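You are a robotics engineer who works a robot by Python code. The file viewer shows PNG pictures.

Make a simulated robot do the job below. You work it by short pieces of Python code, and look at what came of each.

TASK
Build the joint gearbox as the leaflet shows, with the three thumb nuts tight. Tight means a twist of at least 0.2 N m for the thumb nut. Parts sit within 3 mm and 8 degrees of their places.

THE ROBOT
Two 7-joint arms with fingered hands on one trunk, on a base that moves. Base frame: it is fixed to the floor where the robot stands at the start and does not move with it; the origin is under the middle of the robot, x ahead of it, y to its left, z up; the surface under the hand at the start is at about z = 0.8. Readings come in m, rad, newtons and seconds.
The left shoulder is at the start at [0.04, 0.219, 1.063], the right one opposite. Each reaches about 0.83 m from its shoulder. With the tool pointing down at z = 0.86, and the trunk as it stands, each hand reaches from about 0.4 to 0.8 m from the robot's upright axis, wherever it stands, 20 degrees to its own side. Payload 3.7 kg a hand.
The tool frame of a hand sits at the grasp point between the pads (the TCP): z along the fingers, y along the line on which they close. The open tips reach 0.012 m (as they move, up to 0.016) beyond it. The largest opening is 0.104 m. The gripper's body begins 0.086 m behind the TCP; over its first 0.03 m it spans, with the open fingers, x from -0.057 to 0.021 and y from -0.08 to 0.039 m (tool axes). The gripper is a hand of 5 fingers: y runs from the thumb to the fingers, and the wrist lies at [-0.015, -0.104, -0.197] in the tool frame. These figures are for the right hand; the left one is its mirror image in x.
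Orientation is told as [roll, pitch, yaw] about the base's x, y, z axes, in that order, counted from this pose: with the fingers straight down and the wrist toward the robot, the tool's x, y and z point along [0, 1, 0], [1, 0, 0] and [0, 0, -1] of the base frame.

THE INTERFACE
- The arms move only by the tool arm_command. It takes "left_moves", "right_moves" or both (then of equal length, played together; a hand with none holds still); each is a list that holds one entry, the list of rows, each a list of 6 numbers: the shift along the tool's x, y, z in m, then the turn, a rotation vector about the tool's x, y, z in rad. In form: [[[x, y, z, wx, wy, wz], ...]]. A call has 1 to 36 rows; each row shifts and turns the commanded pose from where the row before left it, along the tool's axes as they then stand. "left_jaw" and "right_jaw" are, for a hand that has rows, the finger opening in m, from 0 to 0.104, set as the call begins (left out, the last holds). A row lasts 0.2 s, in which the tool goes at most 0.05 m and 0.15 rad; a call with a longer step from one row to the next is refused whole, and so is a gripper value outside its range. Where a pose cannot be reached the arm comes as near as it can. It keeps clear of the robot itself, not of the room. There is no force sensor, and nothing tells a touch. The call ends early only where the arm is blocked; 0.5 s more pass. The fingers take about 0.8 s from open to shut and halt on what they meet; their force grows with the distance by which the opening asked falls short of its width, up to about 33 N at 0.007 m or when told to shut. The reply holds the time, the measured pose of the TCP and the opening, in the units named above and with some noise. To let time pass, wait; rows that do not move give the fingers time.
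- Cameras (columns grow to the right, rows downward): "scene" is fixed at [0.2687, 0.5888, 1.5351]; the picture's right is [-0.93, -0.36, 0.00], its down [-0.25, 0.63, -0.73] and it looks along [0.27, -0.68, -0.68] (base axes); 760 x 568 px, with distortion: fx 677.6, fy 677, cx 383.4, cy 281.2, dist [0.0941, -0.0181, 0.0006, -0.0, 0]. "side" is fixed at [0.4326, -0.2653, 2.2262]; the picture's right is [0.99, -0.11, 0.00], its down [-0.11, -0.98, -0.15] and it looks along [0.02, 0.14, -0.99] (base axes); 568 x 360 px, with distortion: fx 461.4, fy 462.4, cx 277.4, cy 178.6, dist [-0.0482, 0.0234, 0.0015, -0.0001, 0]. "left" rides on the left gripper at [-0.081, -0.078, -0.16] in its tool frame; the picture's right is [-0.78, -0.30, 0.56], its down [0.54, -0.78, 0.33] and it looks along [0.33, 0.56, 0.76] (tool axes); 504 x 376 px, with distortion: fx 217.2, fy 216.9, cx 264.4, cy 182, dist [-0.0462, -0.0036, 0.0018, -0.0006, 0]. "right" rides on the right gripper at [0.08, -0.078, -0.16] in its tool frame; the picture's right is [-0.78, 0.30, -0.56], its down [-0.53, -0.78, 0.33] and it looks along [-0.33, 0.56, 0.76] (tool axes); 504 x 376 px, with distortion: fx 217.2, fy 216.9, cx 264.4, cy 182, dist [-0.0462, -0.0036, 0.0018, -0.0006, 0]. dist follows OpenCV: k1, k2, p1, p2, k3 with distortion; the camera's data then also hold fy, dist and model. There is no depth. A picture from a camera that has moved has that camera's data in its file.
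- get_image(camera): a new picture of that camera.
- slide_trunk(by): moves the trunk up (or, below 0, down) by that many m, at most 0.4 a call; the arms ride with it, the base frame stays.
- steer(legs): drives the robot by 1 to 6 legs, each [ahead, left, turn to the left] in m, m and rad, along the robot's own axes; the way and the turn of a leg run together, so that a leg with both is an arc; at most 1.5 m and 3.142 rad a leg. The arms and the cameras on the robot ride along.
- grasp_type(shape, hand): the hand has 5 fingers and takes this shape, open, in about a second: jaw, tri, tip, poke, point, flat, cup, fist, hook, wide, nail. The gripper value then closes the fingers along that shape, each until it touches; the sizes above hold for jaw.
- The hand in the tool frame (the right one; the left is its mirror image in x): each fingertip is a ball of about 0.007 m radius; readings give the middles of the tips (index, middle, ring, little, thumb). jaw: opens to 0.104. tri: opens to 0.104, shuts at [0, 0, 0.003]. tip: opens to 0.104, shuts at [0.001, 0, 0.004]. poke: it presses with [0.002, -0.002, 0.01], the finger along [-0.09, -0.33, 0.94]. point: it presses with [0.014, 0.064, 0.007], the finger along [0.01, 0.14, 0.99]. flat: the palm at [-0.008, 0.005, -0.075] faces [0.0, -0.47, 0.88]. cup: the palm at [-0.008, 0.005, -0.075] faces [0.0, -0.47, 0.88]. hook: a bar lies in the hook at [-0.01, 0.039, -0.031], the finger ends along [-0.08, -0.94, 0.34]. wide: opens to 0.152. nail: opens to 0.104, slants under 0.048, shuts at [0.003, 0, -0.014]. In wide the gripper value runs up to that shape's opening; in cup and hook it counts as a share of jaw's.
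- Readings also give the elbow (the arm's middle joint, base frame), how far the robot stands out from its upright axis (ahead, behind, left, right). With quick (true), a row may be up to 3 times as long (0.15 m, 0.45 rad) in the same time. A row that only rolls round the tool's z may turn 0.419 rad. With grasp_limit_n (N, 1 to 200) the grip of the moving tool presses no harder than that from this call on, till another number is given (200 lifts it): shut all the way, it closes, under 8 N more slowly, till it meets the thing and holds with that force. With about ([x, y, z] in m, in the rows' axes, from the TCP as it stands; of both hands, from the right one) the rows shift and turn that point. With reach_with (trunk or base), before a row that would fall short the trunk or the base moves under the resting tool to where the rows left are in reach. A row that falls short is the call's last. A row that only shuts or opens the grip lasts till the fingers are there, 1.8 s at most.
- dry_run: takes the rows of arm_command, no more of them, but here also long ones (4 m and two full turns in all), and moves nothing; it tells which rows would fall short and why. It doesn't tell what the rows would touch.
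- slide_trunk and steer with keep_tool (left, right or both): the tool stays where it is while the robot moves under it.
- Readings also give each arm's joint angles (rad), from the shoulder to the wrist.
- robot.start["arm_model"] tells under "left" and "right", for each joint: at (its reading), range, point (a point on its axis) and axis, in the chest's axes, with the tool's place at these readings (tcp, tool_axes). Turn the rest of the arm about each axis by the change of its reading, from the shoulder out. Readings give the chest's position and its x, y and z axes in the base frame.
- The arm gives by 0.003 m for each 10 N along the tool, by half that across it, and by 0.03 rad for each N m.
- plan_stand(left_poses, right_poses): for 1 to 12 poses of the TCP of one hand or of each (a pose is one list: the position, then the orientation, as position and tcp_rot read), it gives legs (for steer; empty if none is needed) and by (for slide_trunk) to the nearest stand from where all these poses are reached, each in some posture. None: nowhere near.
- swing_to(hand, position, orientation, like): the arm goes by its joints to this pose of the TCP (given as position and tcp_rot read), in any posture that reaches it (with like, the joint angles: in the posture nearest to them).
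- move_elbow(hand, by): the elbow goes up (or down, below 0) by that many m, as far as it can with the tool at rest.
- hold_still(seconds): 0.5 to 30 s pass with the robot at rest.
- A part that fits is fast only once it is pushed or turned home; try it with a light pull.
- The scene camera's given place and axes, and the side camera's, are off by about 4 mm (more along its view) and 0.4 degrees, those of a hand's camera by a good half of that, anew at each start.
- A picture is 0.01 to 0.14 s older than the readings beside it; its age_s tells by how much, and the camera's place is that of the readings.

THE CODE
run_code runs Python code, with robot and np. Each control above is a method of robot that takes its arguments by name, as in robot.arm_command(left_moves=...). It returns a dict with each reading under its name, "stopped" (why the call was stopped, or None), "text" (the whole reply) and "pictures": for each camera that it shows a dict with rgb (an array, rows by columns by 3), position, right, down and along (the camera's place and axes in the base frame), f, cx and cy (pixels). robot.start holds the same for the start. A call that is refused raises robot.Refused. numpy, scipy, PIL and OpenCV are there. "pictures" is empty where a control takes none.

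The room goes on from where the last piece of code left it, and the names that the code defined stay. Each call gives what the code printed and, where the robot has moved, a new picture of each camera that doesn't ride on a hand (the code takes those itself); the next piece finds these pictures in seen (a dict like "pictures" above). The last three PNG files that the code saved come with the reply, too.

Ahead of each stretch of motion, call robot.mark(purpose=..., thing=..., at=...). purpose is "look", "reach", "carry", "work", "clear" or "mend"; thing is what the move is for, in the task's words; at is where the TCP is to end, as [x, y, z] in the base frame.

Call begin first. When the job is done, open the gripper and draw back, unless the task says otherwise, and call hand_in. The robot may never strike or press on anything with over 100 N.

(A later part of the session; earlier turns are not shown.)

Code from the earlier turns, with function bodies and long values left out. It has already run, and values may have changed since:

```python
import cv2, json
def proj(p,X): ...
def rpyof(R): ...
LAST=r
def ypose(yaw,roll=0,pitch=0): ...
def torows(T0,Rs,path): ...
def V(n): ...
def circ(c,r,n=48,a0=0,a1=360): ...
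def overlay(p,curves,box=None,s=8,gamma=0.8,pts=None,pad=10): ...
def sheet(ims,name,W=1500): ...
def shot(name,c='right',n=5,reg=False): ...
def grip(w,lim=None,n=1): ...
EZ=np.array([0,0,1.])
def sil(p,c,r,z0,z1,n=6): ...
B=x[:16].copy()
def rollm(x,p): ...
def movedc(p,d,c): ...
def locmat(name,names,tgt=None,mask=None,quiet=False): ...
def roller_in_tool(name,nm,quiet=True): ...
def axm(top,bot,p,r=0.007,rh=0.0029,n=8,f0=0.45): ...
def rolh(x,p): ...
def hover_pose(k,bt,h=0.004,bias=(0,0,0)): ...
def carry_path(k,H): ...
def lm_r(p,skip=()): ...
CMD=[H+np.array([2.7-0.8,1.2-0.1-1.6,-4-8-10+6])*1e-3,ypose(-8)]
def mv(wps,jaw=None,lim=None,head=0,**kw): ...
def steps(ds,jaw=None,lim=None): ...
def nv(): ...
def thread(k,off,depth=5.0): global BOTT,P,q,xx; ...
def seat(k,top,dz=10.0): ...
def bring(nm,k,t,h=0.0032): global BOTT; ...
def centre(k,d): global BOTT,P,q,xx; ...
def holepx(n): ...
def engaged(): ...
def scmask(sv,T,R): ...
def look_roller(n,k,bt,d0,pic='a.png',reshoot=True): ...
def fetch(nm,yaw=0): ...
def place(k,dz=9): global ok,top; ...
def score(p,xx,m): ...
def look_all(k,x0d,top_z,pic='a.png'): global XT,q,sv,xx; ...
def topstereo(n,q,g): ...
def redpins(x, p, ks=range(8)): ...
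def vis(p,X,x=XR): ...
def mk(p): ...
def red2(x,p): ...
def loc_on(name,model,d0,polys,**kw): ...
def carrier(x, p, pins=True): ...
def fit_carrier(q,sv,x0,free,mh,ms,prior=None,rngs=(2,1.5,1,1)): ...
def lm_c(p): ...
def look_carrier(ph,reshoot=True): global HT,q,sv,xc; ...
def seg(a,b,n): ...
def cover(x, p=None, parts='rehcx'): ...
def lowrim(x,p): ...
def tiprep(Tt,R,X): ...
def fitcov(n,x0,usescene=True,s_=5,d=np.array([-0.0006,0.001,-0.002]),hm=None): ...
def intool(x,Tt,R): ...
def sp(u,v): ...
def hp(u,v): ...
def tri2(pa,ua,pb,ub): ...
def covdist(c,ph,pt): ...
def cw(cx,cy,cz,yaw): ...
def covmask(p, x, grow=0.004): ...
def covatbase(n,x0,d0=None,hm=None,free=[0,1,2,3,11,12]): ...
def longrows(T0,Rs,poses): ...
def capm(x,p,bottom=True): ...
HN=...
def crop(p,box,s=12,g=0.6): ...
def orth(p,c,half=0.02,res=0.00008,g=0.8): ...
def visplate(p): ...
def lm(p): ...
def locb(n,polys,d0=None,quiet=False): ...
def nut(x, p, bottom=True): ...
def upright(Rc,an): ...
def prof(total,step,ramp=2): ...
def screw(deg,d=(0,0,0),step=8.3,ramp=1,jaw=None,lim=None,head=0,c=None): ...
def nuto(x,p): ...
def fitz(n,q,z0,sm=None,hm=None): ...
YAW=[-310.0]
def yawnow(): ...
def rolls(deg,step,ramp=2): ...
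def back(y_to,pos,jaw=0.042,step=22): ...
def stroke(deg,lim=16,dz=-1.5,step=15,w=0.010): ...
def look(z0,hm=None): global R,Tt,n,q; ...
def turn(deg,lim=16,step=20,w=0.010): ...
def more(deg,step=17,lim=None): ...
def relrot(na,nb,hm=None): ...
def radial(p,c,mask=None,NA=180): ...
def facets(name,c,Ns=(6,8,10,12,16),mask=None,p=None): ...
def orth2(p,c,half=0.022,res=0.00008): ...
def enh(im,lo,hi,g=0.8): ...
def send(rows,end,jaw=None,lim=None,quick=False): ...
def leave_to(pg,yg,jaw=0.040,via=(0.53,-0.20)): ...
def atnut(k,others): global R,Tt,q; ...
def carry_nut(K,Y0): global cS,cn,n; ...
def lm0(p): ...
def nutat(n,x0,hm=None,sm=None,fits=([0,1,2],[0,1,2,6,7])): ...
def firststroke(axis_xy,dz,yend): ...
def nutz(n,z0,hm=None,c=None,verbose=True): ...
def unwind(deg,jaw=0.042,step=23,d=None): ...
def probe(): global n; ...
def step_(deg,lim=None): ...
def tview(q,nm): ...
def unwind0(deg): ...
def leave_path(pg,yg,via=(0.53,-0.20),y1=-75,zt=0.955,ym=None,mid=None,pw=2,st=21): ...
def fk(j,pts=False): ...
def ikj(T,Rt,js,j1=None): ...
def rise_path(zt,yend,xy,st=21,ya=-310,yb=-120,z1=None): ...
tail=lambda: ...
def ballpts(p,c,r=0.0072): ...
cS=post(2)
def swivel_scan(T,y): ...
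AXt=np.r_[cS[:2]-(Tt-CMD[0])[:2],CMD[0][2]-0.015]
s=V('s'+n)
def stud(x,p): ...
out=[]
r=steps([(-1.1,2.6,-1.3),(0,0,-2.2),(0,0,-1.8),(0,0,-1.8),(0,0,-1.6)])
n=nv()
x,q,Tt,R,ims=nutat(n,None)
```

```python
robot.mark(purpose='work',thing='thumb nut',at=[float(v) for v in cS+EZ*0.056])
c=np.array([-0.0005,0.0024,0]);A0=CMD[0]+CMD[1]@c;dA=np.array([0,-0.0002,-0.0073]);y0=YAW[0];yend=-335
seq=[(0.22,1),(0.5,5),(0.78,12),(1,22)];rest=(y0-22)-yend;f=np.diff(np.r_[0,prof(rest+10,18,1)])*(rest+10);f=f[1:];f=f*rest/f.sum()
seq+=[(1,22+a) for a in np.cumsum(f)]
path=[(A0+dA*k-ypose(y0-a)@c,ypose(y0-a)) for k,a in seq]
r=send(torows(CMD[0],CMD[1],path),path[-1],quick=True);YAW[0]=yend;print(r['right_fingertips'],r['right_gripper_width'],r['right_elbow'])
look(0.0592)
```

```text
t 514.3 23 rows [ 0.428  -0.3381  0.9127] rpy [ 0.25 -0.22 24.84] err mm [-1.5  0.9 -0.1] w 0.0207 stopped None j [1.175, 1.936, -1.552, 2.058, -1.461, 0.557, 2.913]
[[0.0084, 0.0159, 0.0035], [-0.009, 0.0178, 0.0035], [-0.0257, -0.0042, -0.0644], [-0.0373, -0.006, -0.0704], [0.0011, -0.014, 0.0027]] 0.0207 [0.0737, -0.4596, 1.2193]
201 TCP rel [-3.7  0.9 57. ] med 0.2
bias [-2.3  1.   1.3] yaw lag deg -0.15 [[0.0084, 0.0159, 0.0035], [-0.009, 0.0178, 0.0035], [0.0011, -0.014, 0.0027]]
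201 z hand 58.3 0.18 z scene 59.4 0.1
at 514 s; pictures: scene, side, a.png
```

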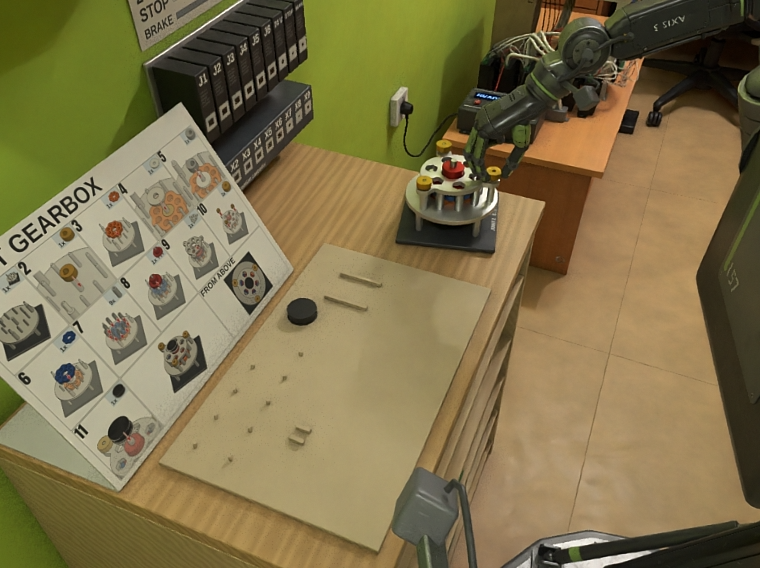

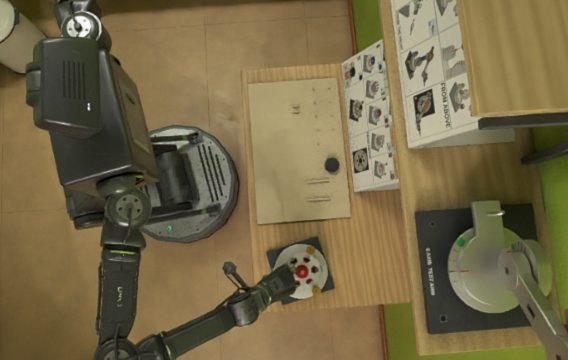

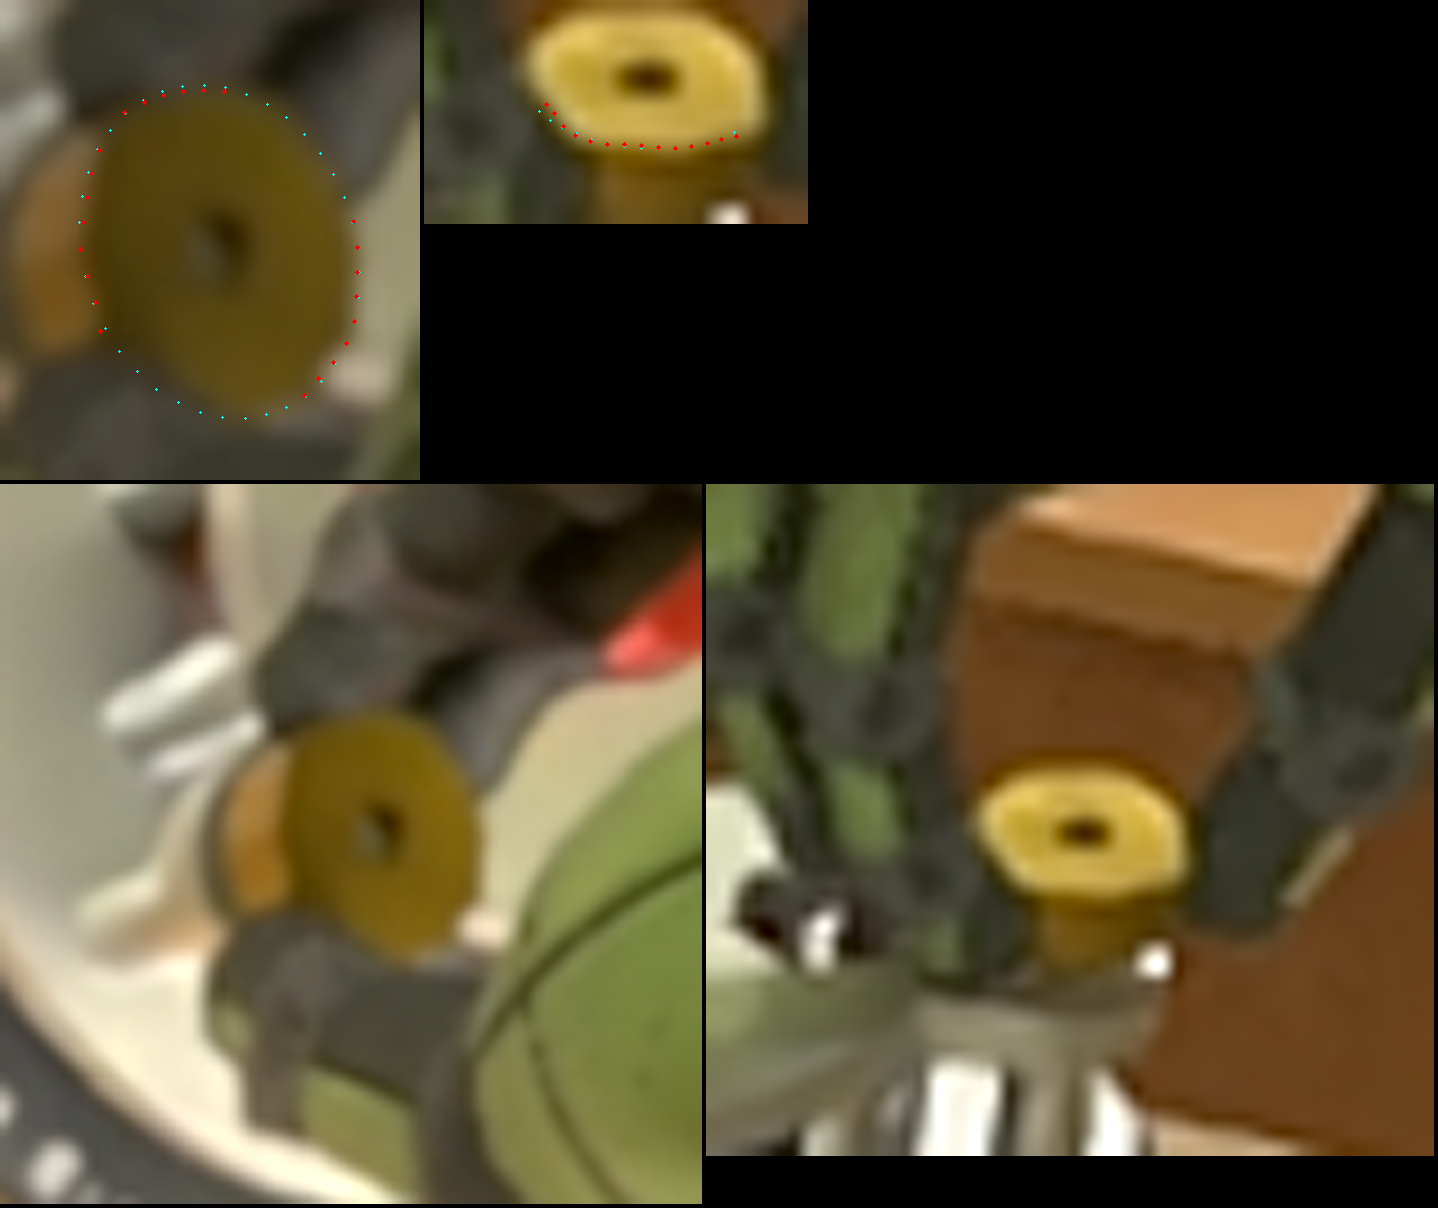

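```python
r=unwind(330,step=21,d=(2.7,0,0.7));print(r['right_elbow'])
n=nv();shot('r'+n,'right',4);shot('s'+n,'scene',8);z,q,Tt,R=nutz(n,0.059,hm=HN);print('free bias',np.round((Tt-CMD[0])*1e3,1));fitz(n,q,0.059,hm=HN)
if np.linalg.norm((Tt-cS)[:2])<0.002:
    r=turn(325);print(r['right_elbow'])
    look(0.0582)
```

```text
t 519.4 19 rows [ 0.43   -0.3388  0.9139] rpy [-0.2  -0.14 -5.21] err mm [-2.2  0.2  0.4] w 0.0437 stopped None j [1.414, 1.934, -1.719, 2.243, -2.201, 0.806, -2.302]
[0.0697, -0.4573, 1.1936]
202 TCP rel [-0.8 -0.3 56.7] med 0.21
free bias [-2.  -0.1  0.3]
202 z hand 59.4 0.25 z scene 59.6 0.18
t 521.4 0 rows [ 0.4308 -0.3398  0.9132] rpy [ 0.01 -0.31 -5.42] err mm None w 0.0181 stopped None j [1.412, 1.939, -1.721, 2.243, -2.201, 0.798, -2.304]
t 525.3 18 rows [ 0.4316 -0.3397  0.9128] rpy [ 0.04 -0.01 29.3 ] err mm [-0.6 -0.7 -0.7] w 0.0184 stopped None j [1.283, 1.918, -1.618, 2.016, -1.377, 0.621, 2.756]
[0.0767, -0.4615, 1.207]
203 TCP rel [-0.6 -1.  55.8] med 0.14
bias [-1.9 -0.8 -0.6] yaw lag deg -0.72 [[0.0093, 0.0143, 0.004], [-0.0087, 0.0142, 0.0032], [-0.0002, -0.0169, 0.0015]]
203 z hand 57.1 0.31 z scene 58.7 0.2
at 525 s; pictures: scene, side, a.png
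```

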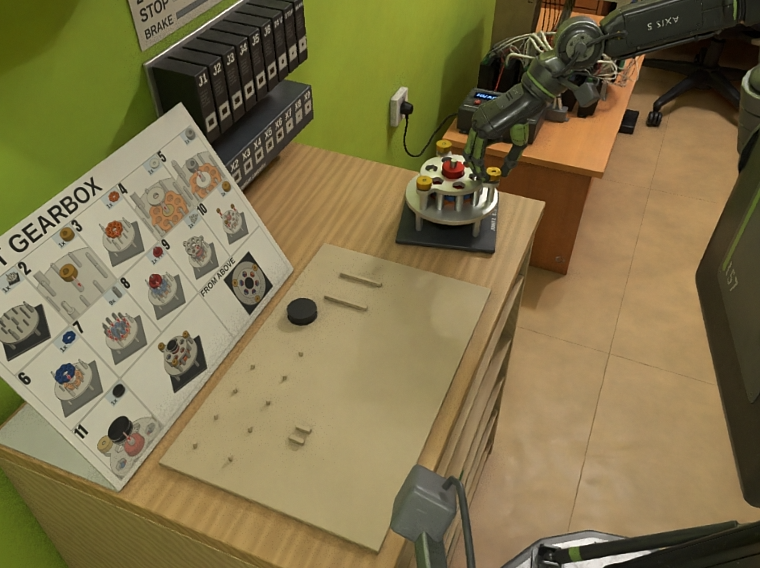

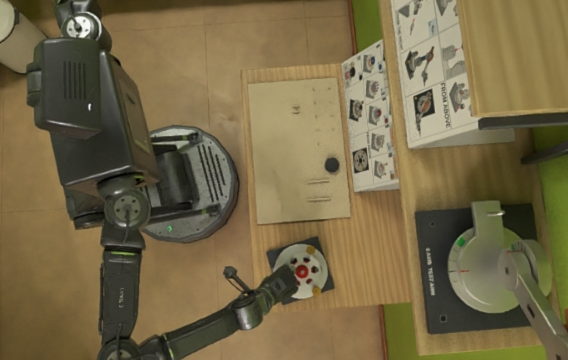

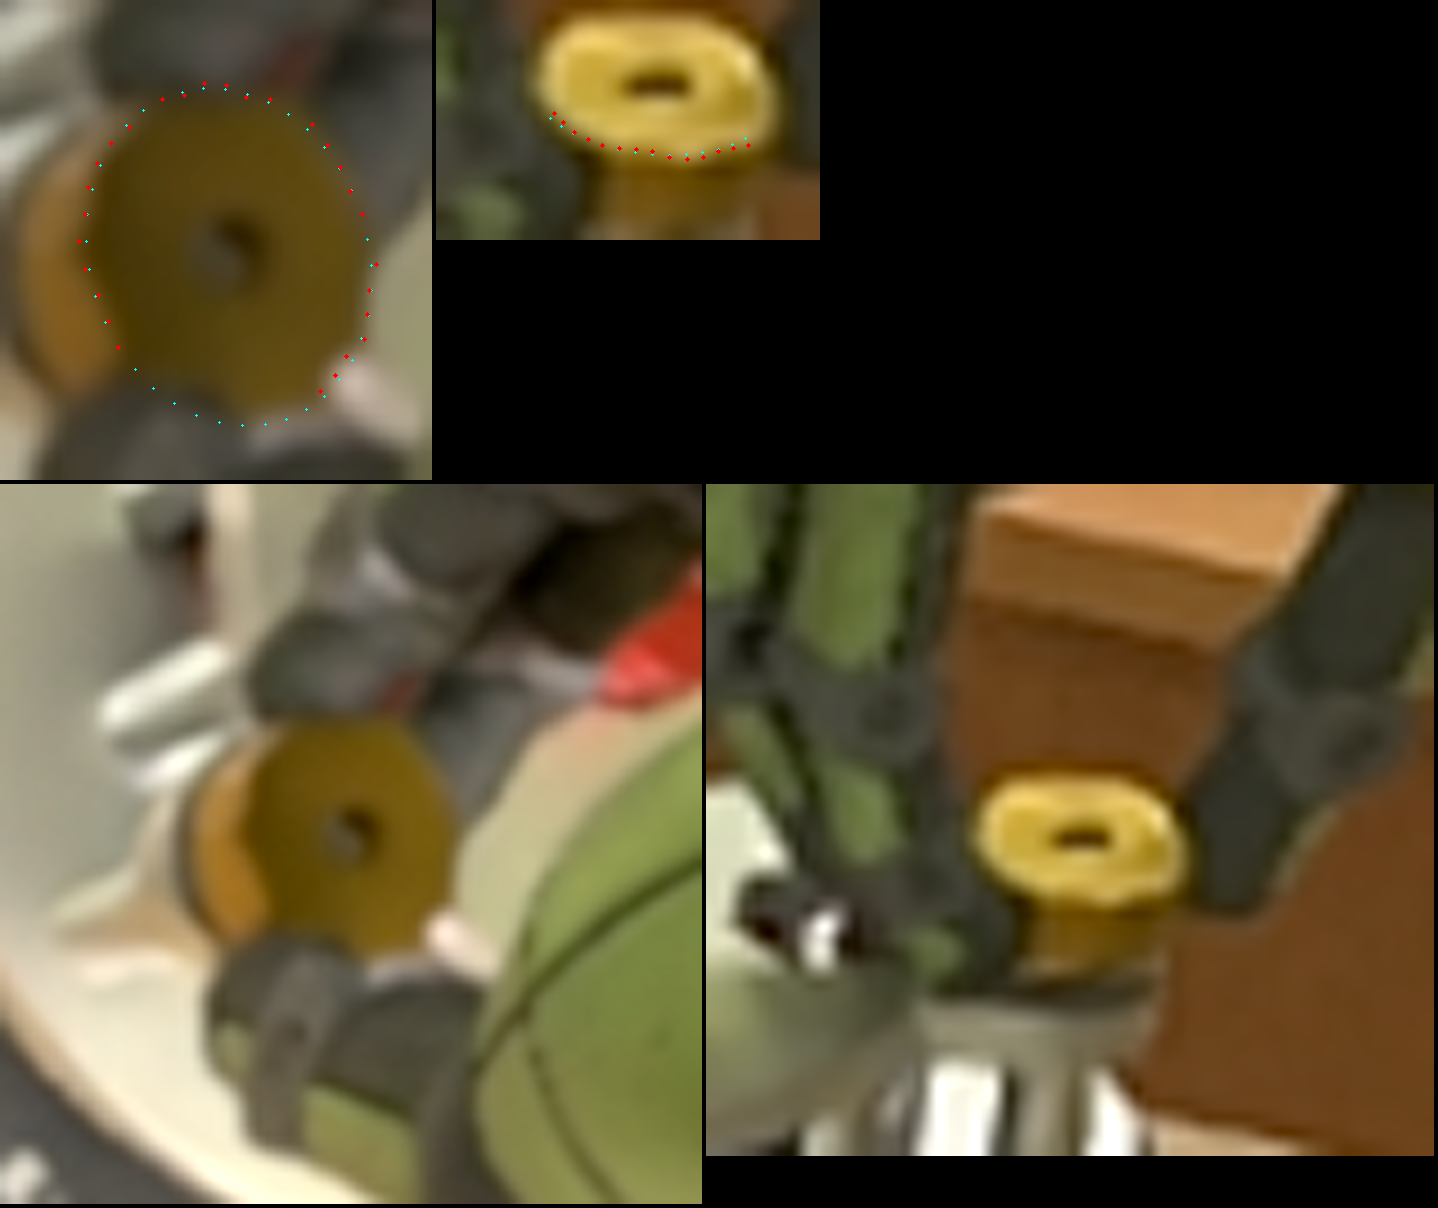

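```python
r=unwind(325,step=21);r=turn(325);print([r['right_fingertips'][i] for i in (0,1,4)])
look(0.0577)
if LAST['right_fingertips'][4][0]>-0.0025:
    r=unwind(325,step=21);r=turn(325);look(0.057)
```

```text
t 530.2 18 rows [ 0.4301 -0.3389  0.9135] rpy [-0.25  0.21 -5.35] err mm [-2.1  0.1 -0. ] w 0.0416 stopped None j [1.45, 1.932, -1.756, 2.243, -2.206, 0.817, -2.309]
t 531.5 0 rows [ 0.43   -0.339   0.9128] rpy [-0.06  0.23 -5.55] err mm None w 0.0188 stopped None j [1.45, 1.934, -1.758, 2.241, -2.206, 0.813, -2.306]
t 536.0 18 rows [ 0.4307 -0.3393  0.9135] rpy [-0.08 -0.07 29.5 ] err mm [-1.5 -0.3 -0. ] w 0.0182 stopped None j [1.3, 1.92, -1.632, 2.021, -1.388, 0.627, 2.758]
[[0.0091, 0.0174, 0.0037], [-0.0081, 0.0149, 0.0027], [0.0003, -0.0165, 0.0027]]
204 TCP rel [-1.8 -0.8 55.9] med 0.17
bias [-3.1 -0.7 -0.5] yaw lag deg -0.51 [[0.0091, 0.0174, 0.0037], [-0.0081, 0.0149, 0.0027], [0.0003, -0.0165, 0.0027]]
204 z hand 56.3 0.18 z scene 57.7 0.17
t 540.9 18 rows [ 0.4276 -0.3395  0.9142] rpy [-0.17  0.04 -5.49] err mm [-4.6 -0.5  0.7] w 0.0427 stopped None j [1.447, 1.937, -1.747, 2.246, -2.203, 0.819, -2.307]
t 542.2 0 rows [ 0.4295 -0.3392  0.9131] rpy [-0.01 -0.05 -5.7 ] err mm None w 0.0178 stopped None j [1.447, 1.936, -1.749, 2.244, -2.206, 0.817, -2.302]
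t 546.3 18 rows [ 0.4298 -0.3391  0.9129] rpy [ 0.15 -0.02 29.41] err mm [-2.4 -0.1 -0.6] w 0.0166 stopped None j [1.272, 1.922, -1.609, 2.021, -1.372, 0.62, 2.751]
205 TCP rel [-2.  -0.2 56.3] med 0.19
bias [-3.2 -0.1 -0.1] yaw lag deg -0.59 [[0.0098, 0.0144, 0.0044], [-0.01, 0.0148, 0.0027], [-0.0009, -0.0162, 0.0014]]
205 z hand 55.8 0.24 z scene 56.4 0.05
at 546 s; pictures: scene, side, a.png
```

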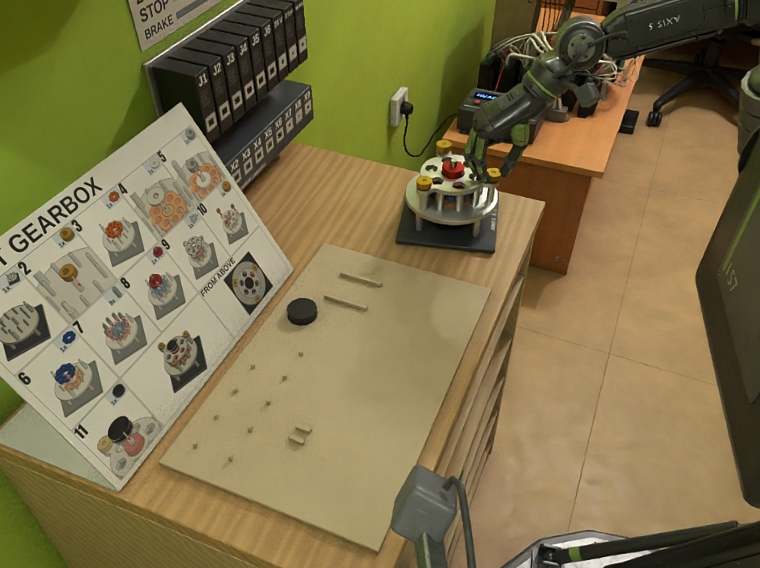

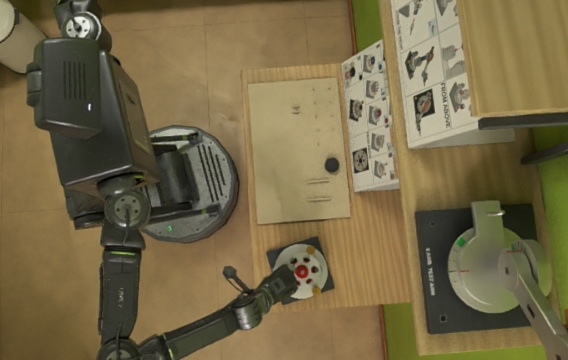

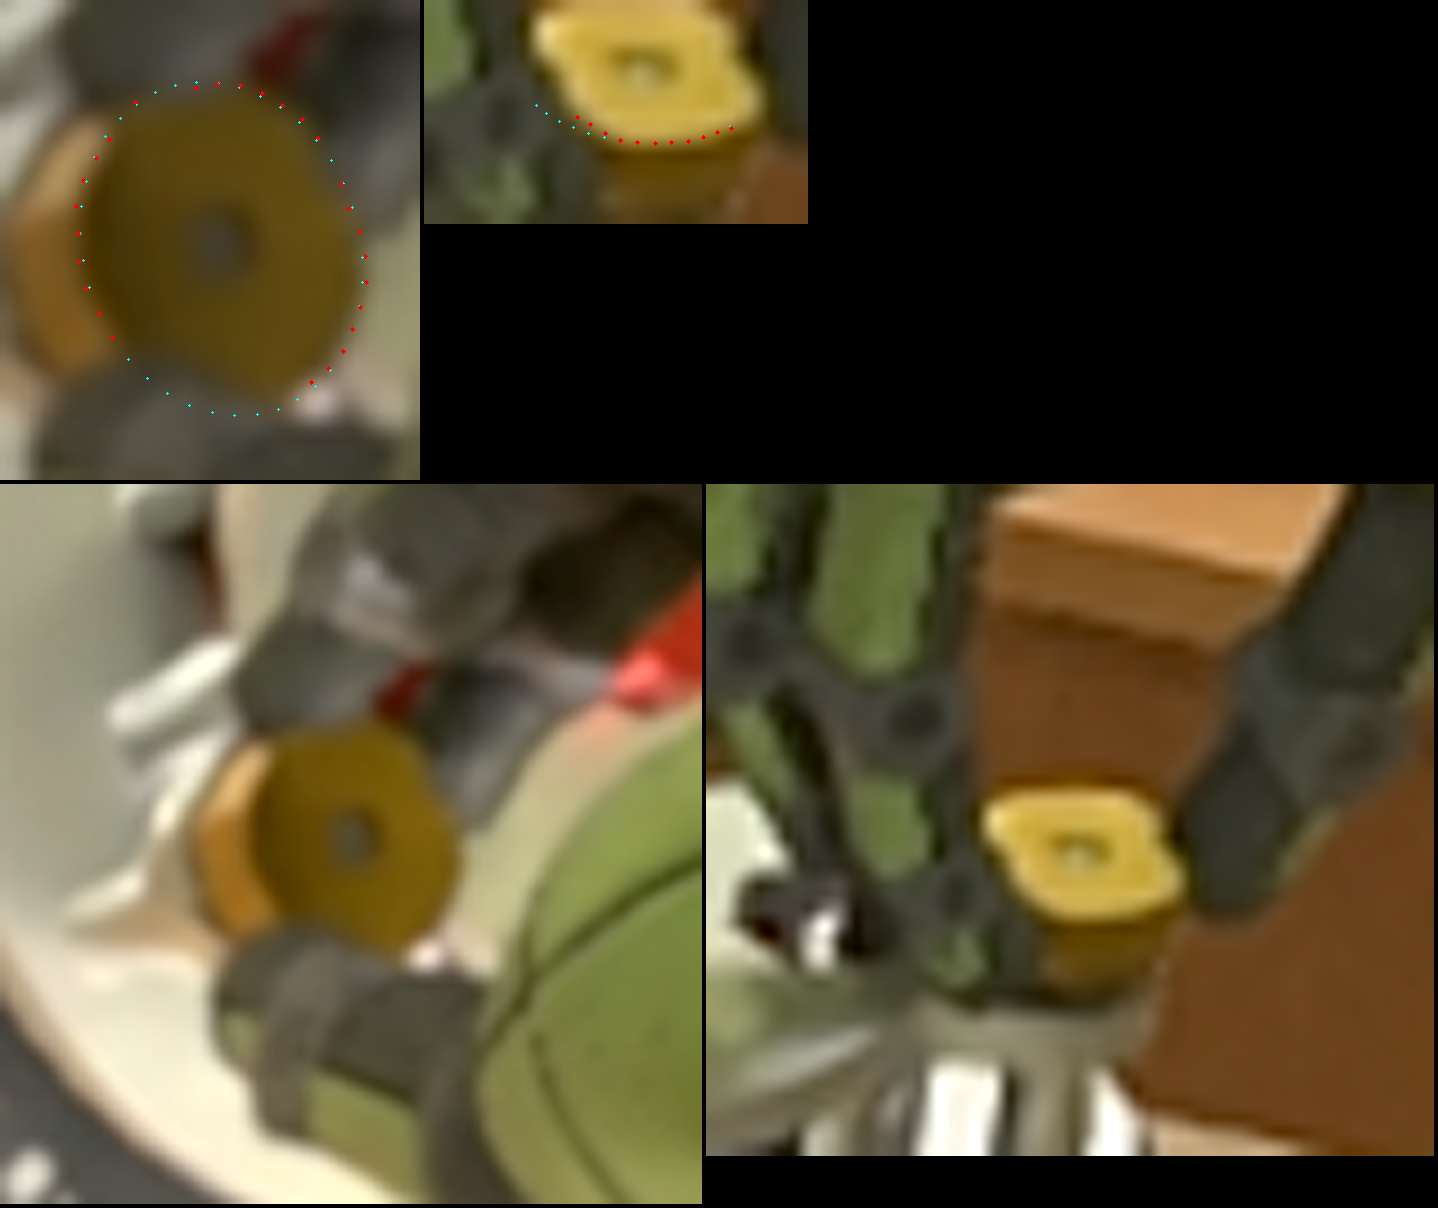

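```python
r=unwind(325,step=21,d=(0.9,0,-1.2));SEQ=[]
r=turn(110,lim=26,w=0);tx=lambda:np.round(np.array(LAST['right_fingertips'])[[0,1,4]]*1e3,1)
print(YAW[0],tx().tolist())
while tx()[2,0]>-2.8 and YAW[0]>-300:
    more(40,step=17);print(YAW[0],tx().tolist())
look(0.0562)
```

```text
t 551.4 19 rows [ 0.4309 -0.3403  0.9123] rpy [-0.28  0.22 -5.57] err mm [-2.2 -1.3 -0. ] w 0.0424 stopped None j [1.471, 1.93, -1.78, 2.239, -2.217, 0.819, -2.304]
t 553.1 0 rows [ 0.4309 -0.3401  0.9125] rpy [ 0.04 -0.   -5.92] err mm None w 0.0145 stopped None j [1.473, 1.932, -1.78, 2.239, -2.217, 0.819, -2.297]
t 554.9 7 rows [ 0.4289 -0.3379  0.9118] rpy [   0.12   -0.16 -115.71] err mm [-4.2  1.1 -0.5] w 0.0134 stopped None j [1.484, 1.342, -1.726, 1.96, -1.89, 1.972, -0.337]
-115 [[8.8, 13.9, 3.9], [-8.1, 13.9, 3.8], [-0.5, -16.7, 2.2]]
t 556.0 4 rows [ 0.4304 -0.3367  0.913 ] rpy [   0.17   -0.09 -155.85] err mm [-2.7  2.3  0.7] w 0.0134 stopped None j [1.431, 1.276, -1.639, 1.663, -1.536, 2.014, 0.159]
-155 [[8.6, 13.5, 5.4], [-8.1, 13.9, 3.8], [-0.5, -16.7, 2.2]]
t 557.5 4 rows [ 0.4318 -0.3356  0.9131] rpy [ -0.02  -0.12 164.39] err mm [-1.4  3.4  0.8] w 0.0138 stopped None j [1.407, 1.311, -1.602, 1.459, -1.223, 1.915, 0.627]
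-195 [[10.9, 13.0, 3.7], [-9.5, 14.0, 2.7], [-1.5, -15.4, 2.4]]
t 558.7 4 rows [ 0.4322 -0.3377  0.9119] rpy [ -0.06  -0.09 124.36] err mm [-1.   1.3 -0.4] w 0.0134 stopped None j [1.346, 1.452, -1.555, 1.443, -0.99, 1.653, 1.096]
-235 [[11.3, 12.9, 4.0], [-8.6, 12.8, 2.5], [0.9, -16.2, 1.5]]
t 561.7 4 rows [ 0.4397 -0.3399  0.9118] rpy [-0.75 -0.37 83.7 ] err mm [ 6.5 -0.9 -0.5] w 0.0116 stopped None j [1.351, 1.669, -1.604, 1.618, -0.885, 1.22, 1.587]
-275 [[11.2, 16.3, 4.1], [-9.1, 6.6, 0.9], [3.4, -14.1, 1.6]]
t 563.0 4 rows [ 0.4352 -0.3411  0.9117] rpy [-0.27 -0.52 44.12] err mm [ 2.1 -2.1 -0.6] w 0.0117 stopped None j [1.361, 1.869, -1.656, 1.902, -1.122, 0.761, 2.311]
-315 [[6.7, 13.9, 4.2], [-9.3, 8.8, 2.8], [-6.3, -12.9, 1.0]]
206 TCP rel [ 3.5 -2.7 54.7] med 0.18
bias [ 1.4 -2.5 -0.5] yaw lag deg -0.86 [[0.0067, 0.0139, 0.0042], [-0.0093, 0.0088, 0.0028], [-0.0063, -0.0129, 0.001]]
206 z hand 55.0 0.19 z scene 56.7 0.19
at 563 s; pictures: scene, side, a.png
```

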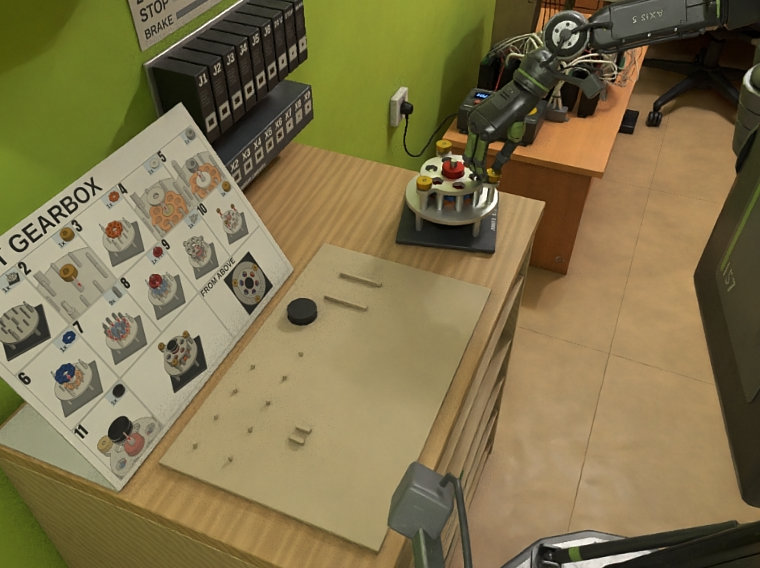

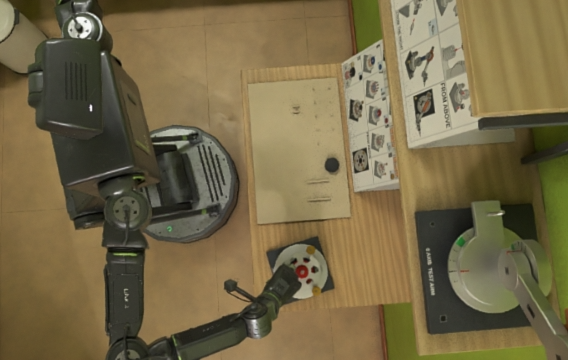

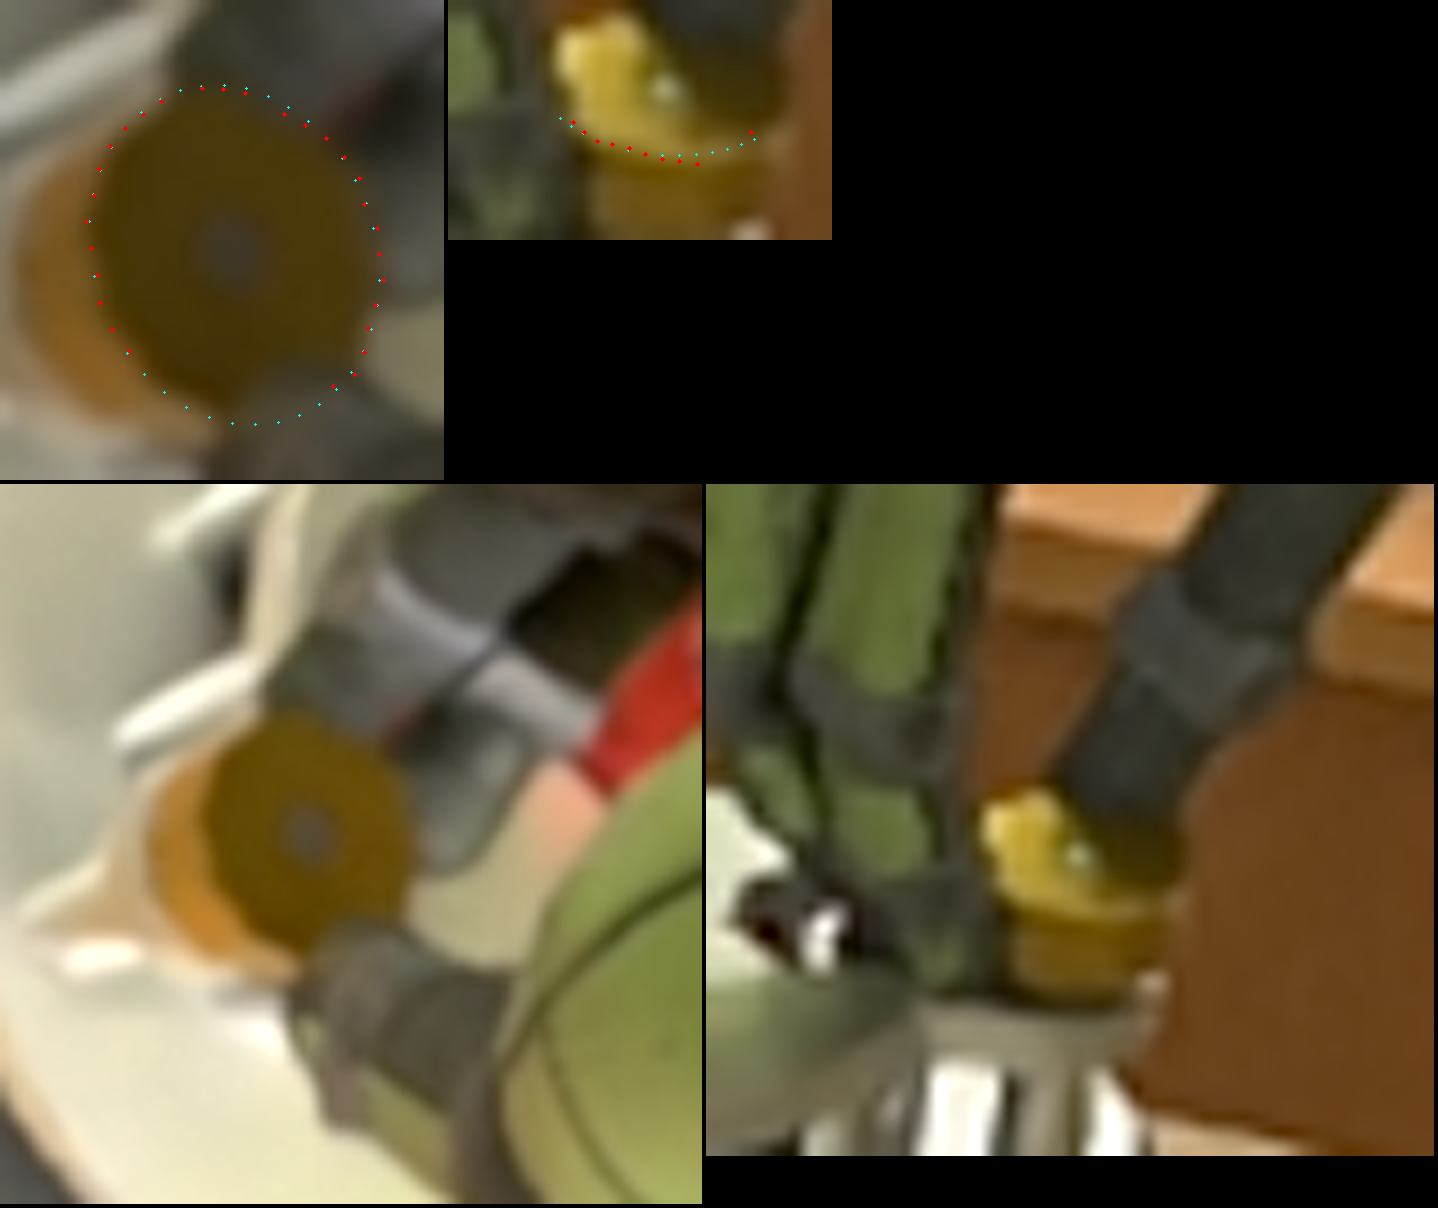

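```python
na='r'+n;r=grip(0.036,33);n=nv();shot('r'+n,'right',5);shot('s'+n,'scene',10)
o=relrot(na,'r'+n);print('spring-back torque about z',round(-o[5]/0.03,3))
z,q,Tt,R=nutz(n,0.056,hm=HN);print('free bias',np.round((Tt-CMD[0])*1e3,1));out=fitz(n,q,0.056,hm=HN)
s=V('s'+n);u=proj(s,(cS+EZ*0.052)[None])[0].astype(int);s0=V('s195');ub=proj(s,B[None,:3])[0].astype(int)
box=(ub[0]-62,ub[1]-55,ub[0]+62,ub[1]+60);d=np.abs(s['rgb'].astype(float)-s0['rgb'].astype(float))[box[1]:box[3],box[0]:box[2]]
sheet([crop(q,(222,180,300,260),8,0.8),crop(s,(u[0]-22,u[1]-20,u[0]+22,u[1]+20),16,0.8),cv2.resize(np.clip(d*4,0,255).astype(np.uint8),None,fx=5,fy=5)],'a.png',W=1980)
nA=n
```

```text
t 564.3 0 rows [ 0.432  -0.3384  0.9116] rpy [-0.21 -0.14 44.31] err mm None w 0.0374 stopped None j [1.358, 1.873, -1.656, 1.911, -1.129, 0.764, 2.32]
shift mm [-4.26  1.9   0.24] turn deg [-0.077  0.425  0.177] n 282 med 0.099
spring-back torque about z -0.103
207 TCP rel [-0.9 -0.3 55.1] med 0.19
free bias [-3.1 -0.2 -0.1]
207 z hand 55.5 0.14 z scene 56.2 0.15
at 564 s; pictures: scene, side, a.png
```

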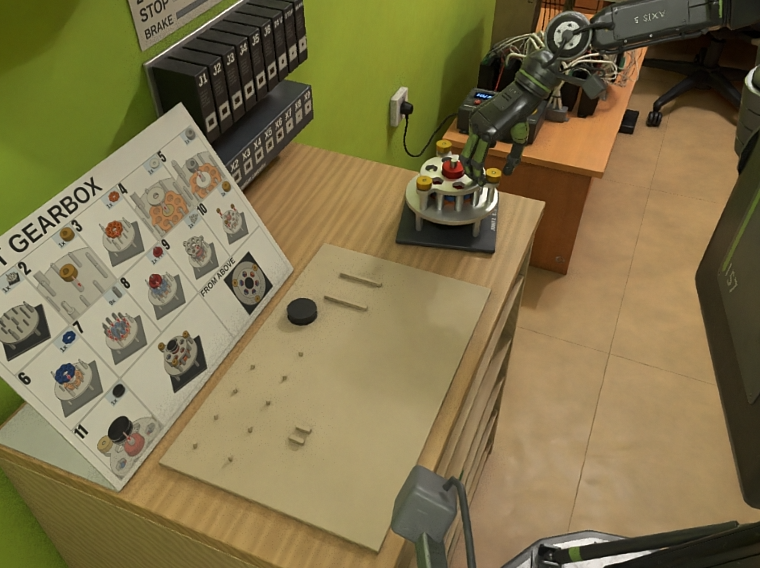

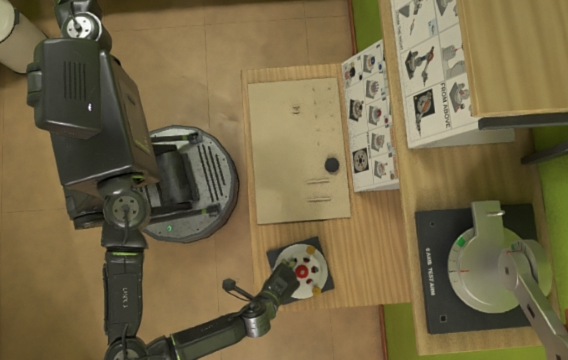

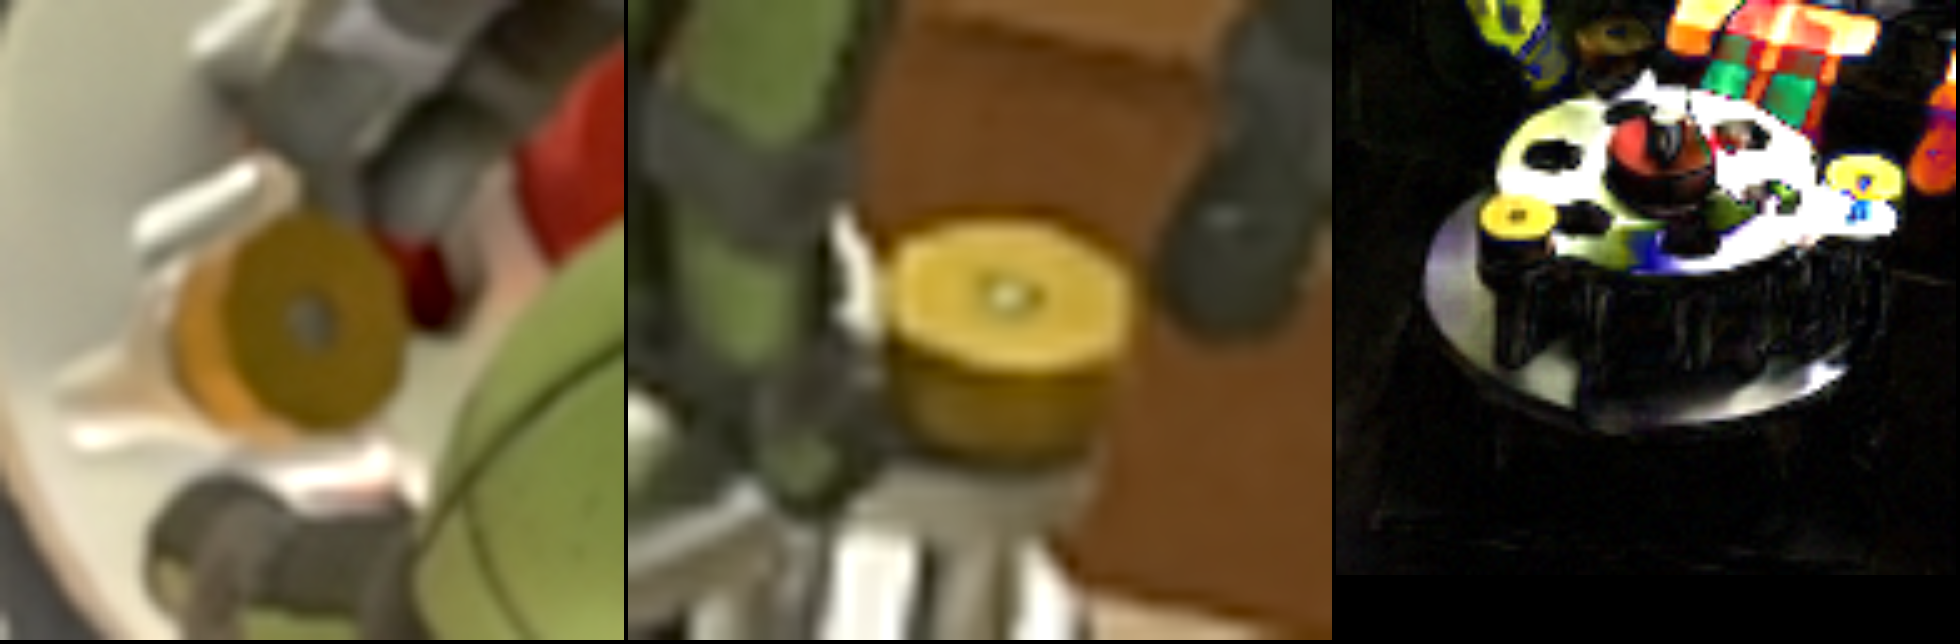

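```python
p1=CMD[0]+np.array([0.0009,0.0002,0]);y=YAW[0]+16
r=send(torows(CMD[0],CMD[1],[((CMD[0]+p1)/2,ypose(YAW[0]+8)),(p1,ypose(y))]),(p1,ypose(y)));YAW[0]=y
grip(0.0,33);print(tx().tolist());n=nv();shot('r'+n,'right',5);shot('s'+n,'scene',10);nG=n
step_(30);print(tx().tolist());n=nv();shot('r'+n,'right',5);shot('s'+n,'scene',10);nT=n
probe()
ims=[]
for k in (nA,nG,nT):
    ims+=[crop(V('s'+k),(u[0]-20,u[1]-18,u[0]+20,u[1]+18),16,0.8)]
for k in (nA,nG,nT):
    ims+=[crop(V('r'+k),(226,185,290,249),10,0.7)]
sheet(ims,'a.png',W=1980)
```

```text
t 565.2 2 rows [ 0.4336 -0.3372  0.9123] rpy [-0.22 -0.29 60.37] err mm [-0.4  1.6  0. ] w 0.0373 stopped None j [1.389, 1.799, -1.663, 1.789, -0.974, 0.949, 1.972]
t 566.9 0 rows [ 0.4322 -0.338   0.913 ] rpy [-0.11 -0.27 60.23] err mm None w 0.014 stopped None j [1.389, 1.799, -1.662, 1.791, -0.976, 0.948, 1.977]
[[8.9, 13.0, 3.6], [-11.2, 12.1, 3.4], [-0.5, -18.2, 2.6]]
t 568.1 2 rows [ 0.4312 -0.3389  0.9118] rpy [ 0.02 -0.12 30.27] err mm [-2.8 -0.1 -0.5] w 0.0119 stopped None j [1.293, 1.911, -1.63, 2.009, -1.365, 0.625, 2.726]
[[9.1, 11.6, 3.4], [-9.8, 11.4, 4.0], [-5.2, -15.6, 1.9]]
    210 yaw -329 lag -0.7 bias [-2.8 -0.   0.3] nut in tool [ 0.1 -0.3] tips x [ 9.1 -9.8 -5.2] y [ 11.6  11.4 -15.6]
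at 568 s; pictures: scene, side, a.png
```

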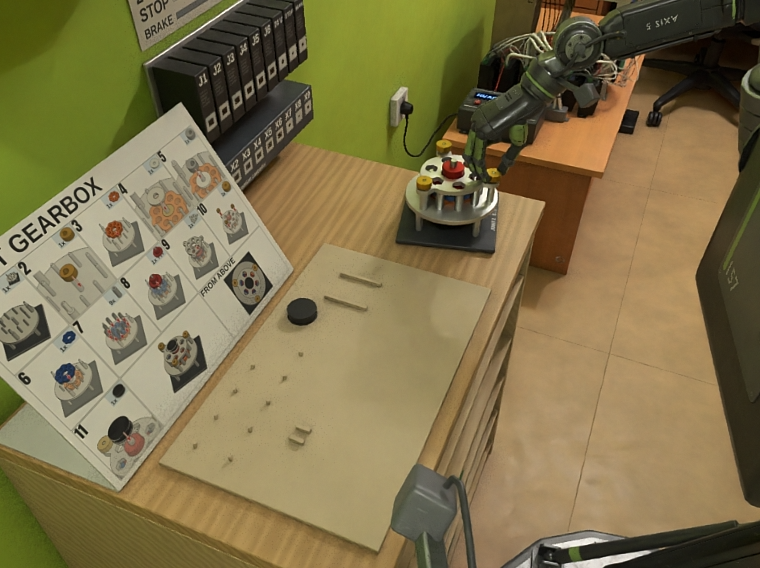

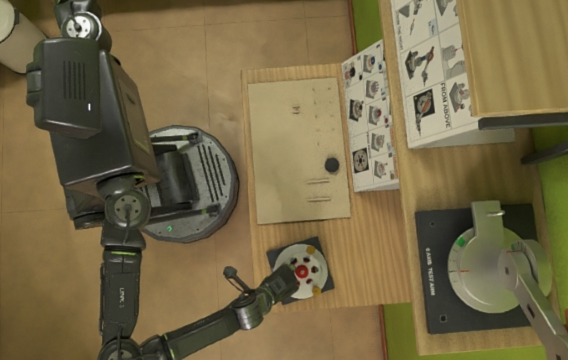

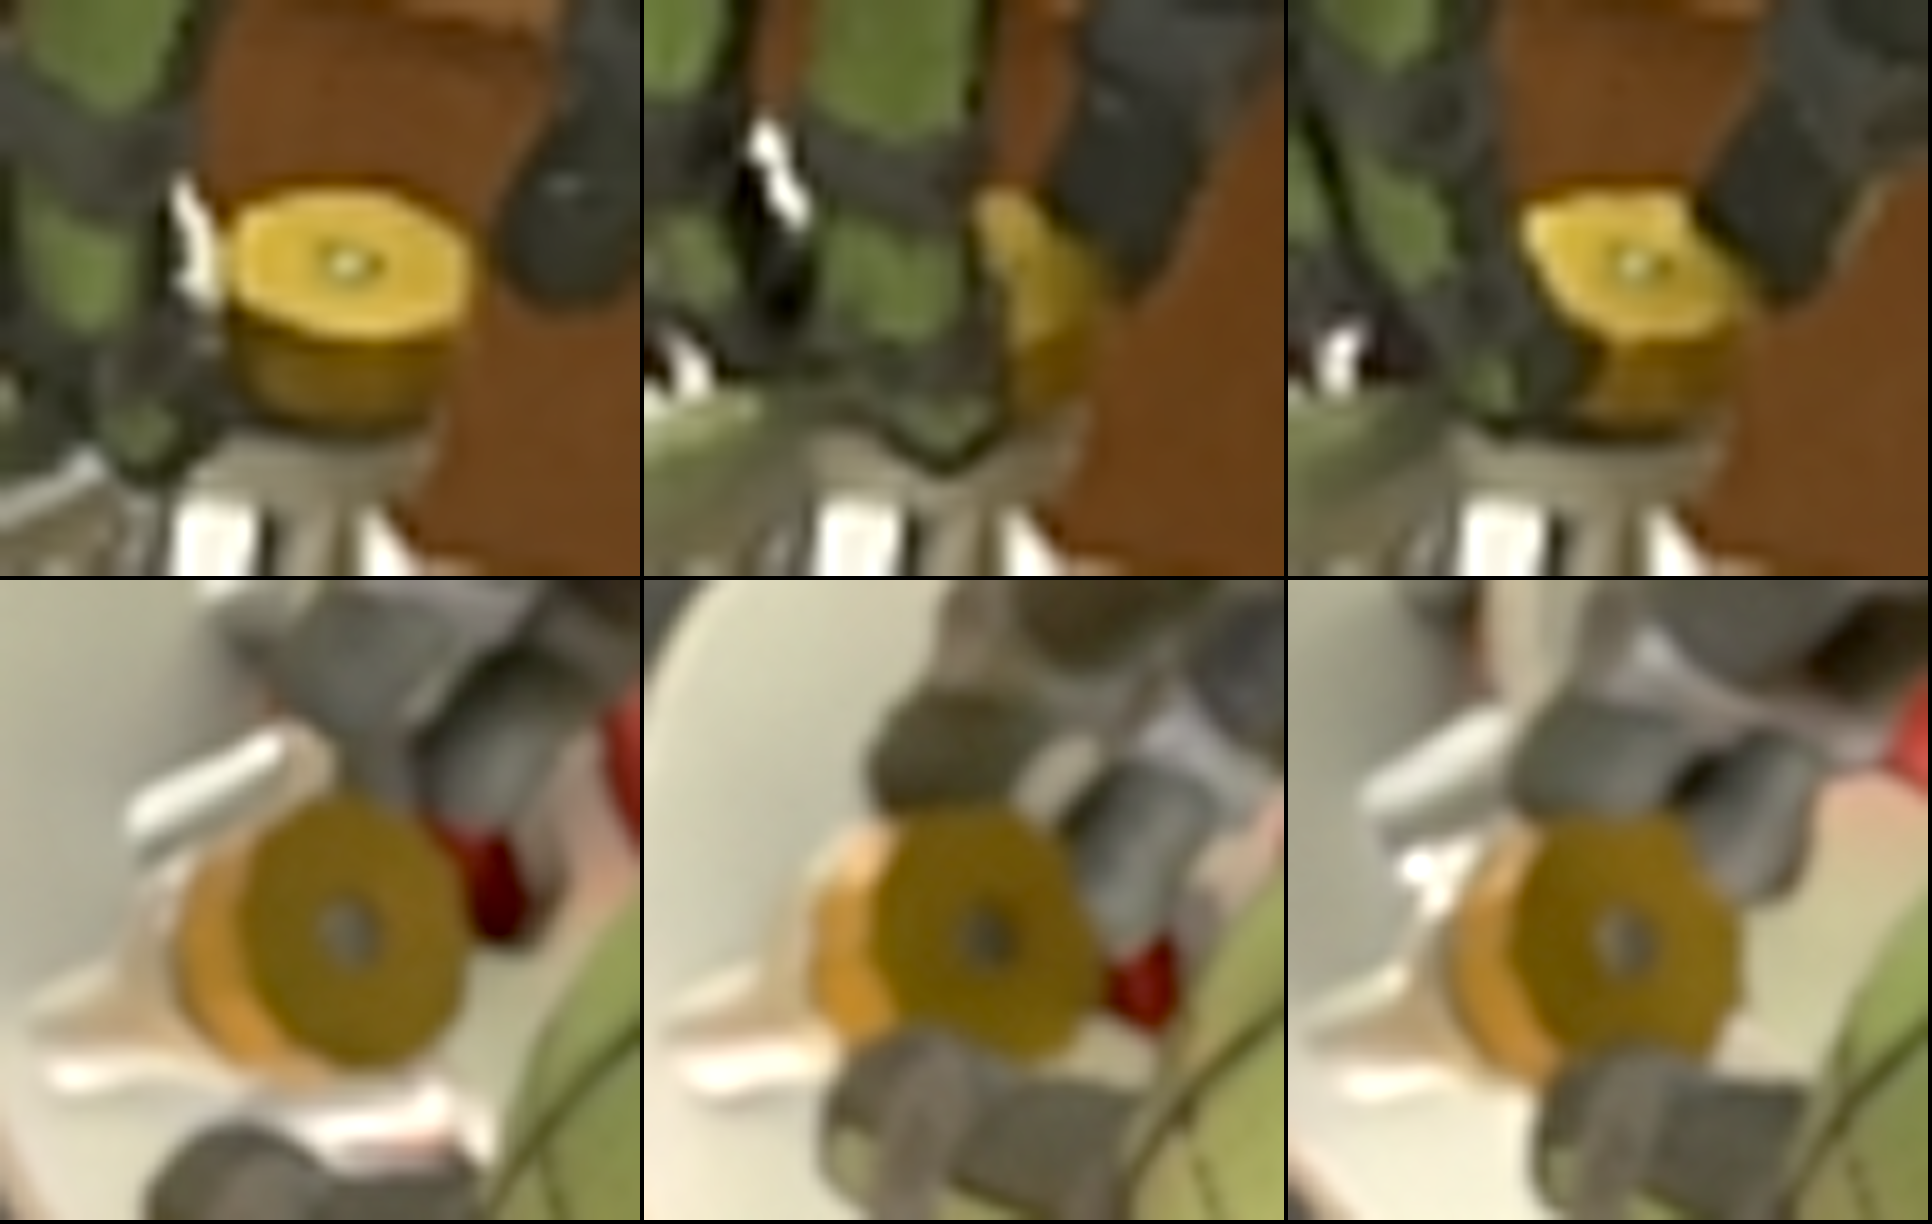

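```python
na='r'+n;r=grip(0.040,33);n=nv();shot('r'+n,'right',5);shot('s'+n,'scene',10);nB=n
o=relrot(na,'r'+n);print('spring-back torque about z',round(-o[5]/0.03,3));o=relrot('r'+nT,'r'+n)
ims=[crop(V('s'+k),(u[0]-16,u[1]-14,u[0]+16,u[1]+14),24,0.8) for k in (nA,nB)]
sheet(ims,'a.png',W=1980)
```

```text
t 569.6 0 rows [ 0.4308 -0.3376  0.9116] rpy [ 0.07  0.22 30.34] err mm None w 0.0409 stopped None j [1.293, 1.911, -1.627, 2.011, -1.368, 0.634, 2.731]
shift mm [-1.03  0.16  0.47] turn deg [-0.088  0.227  0.051] n 260 med 0.083
spring-back torque about z -0.03
shift mm [-1.06  0.19  0.46] turn deg [-0.088  0.225  0.048] n 262 med 0.106
at 570 s; pictures: scene, side, a.png
```

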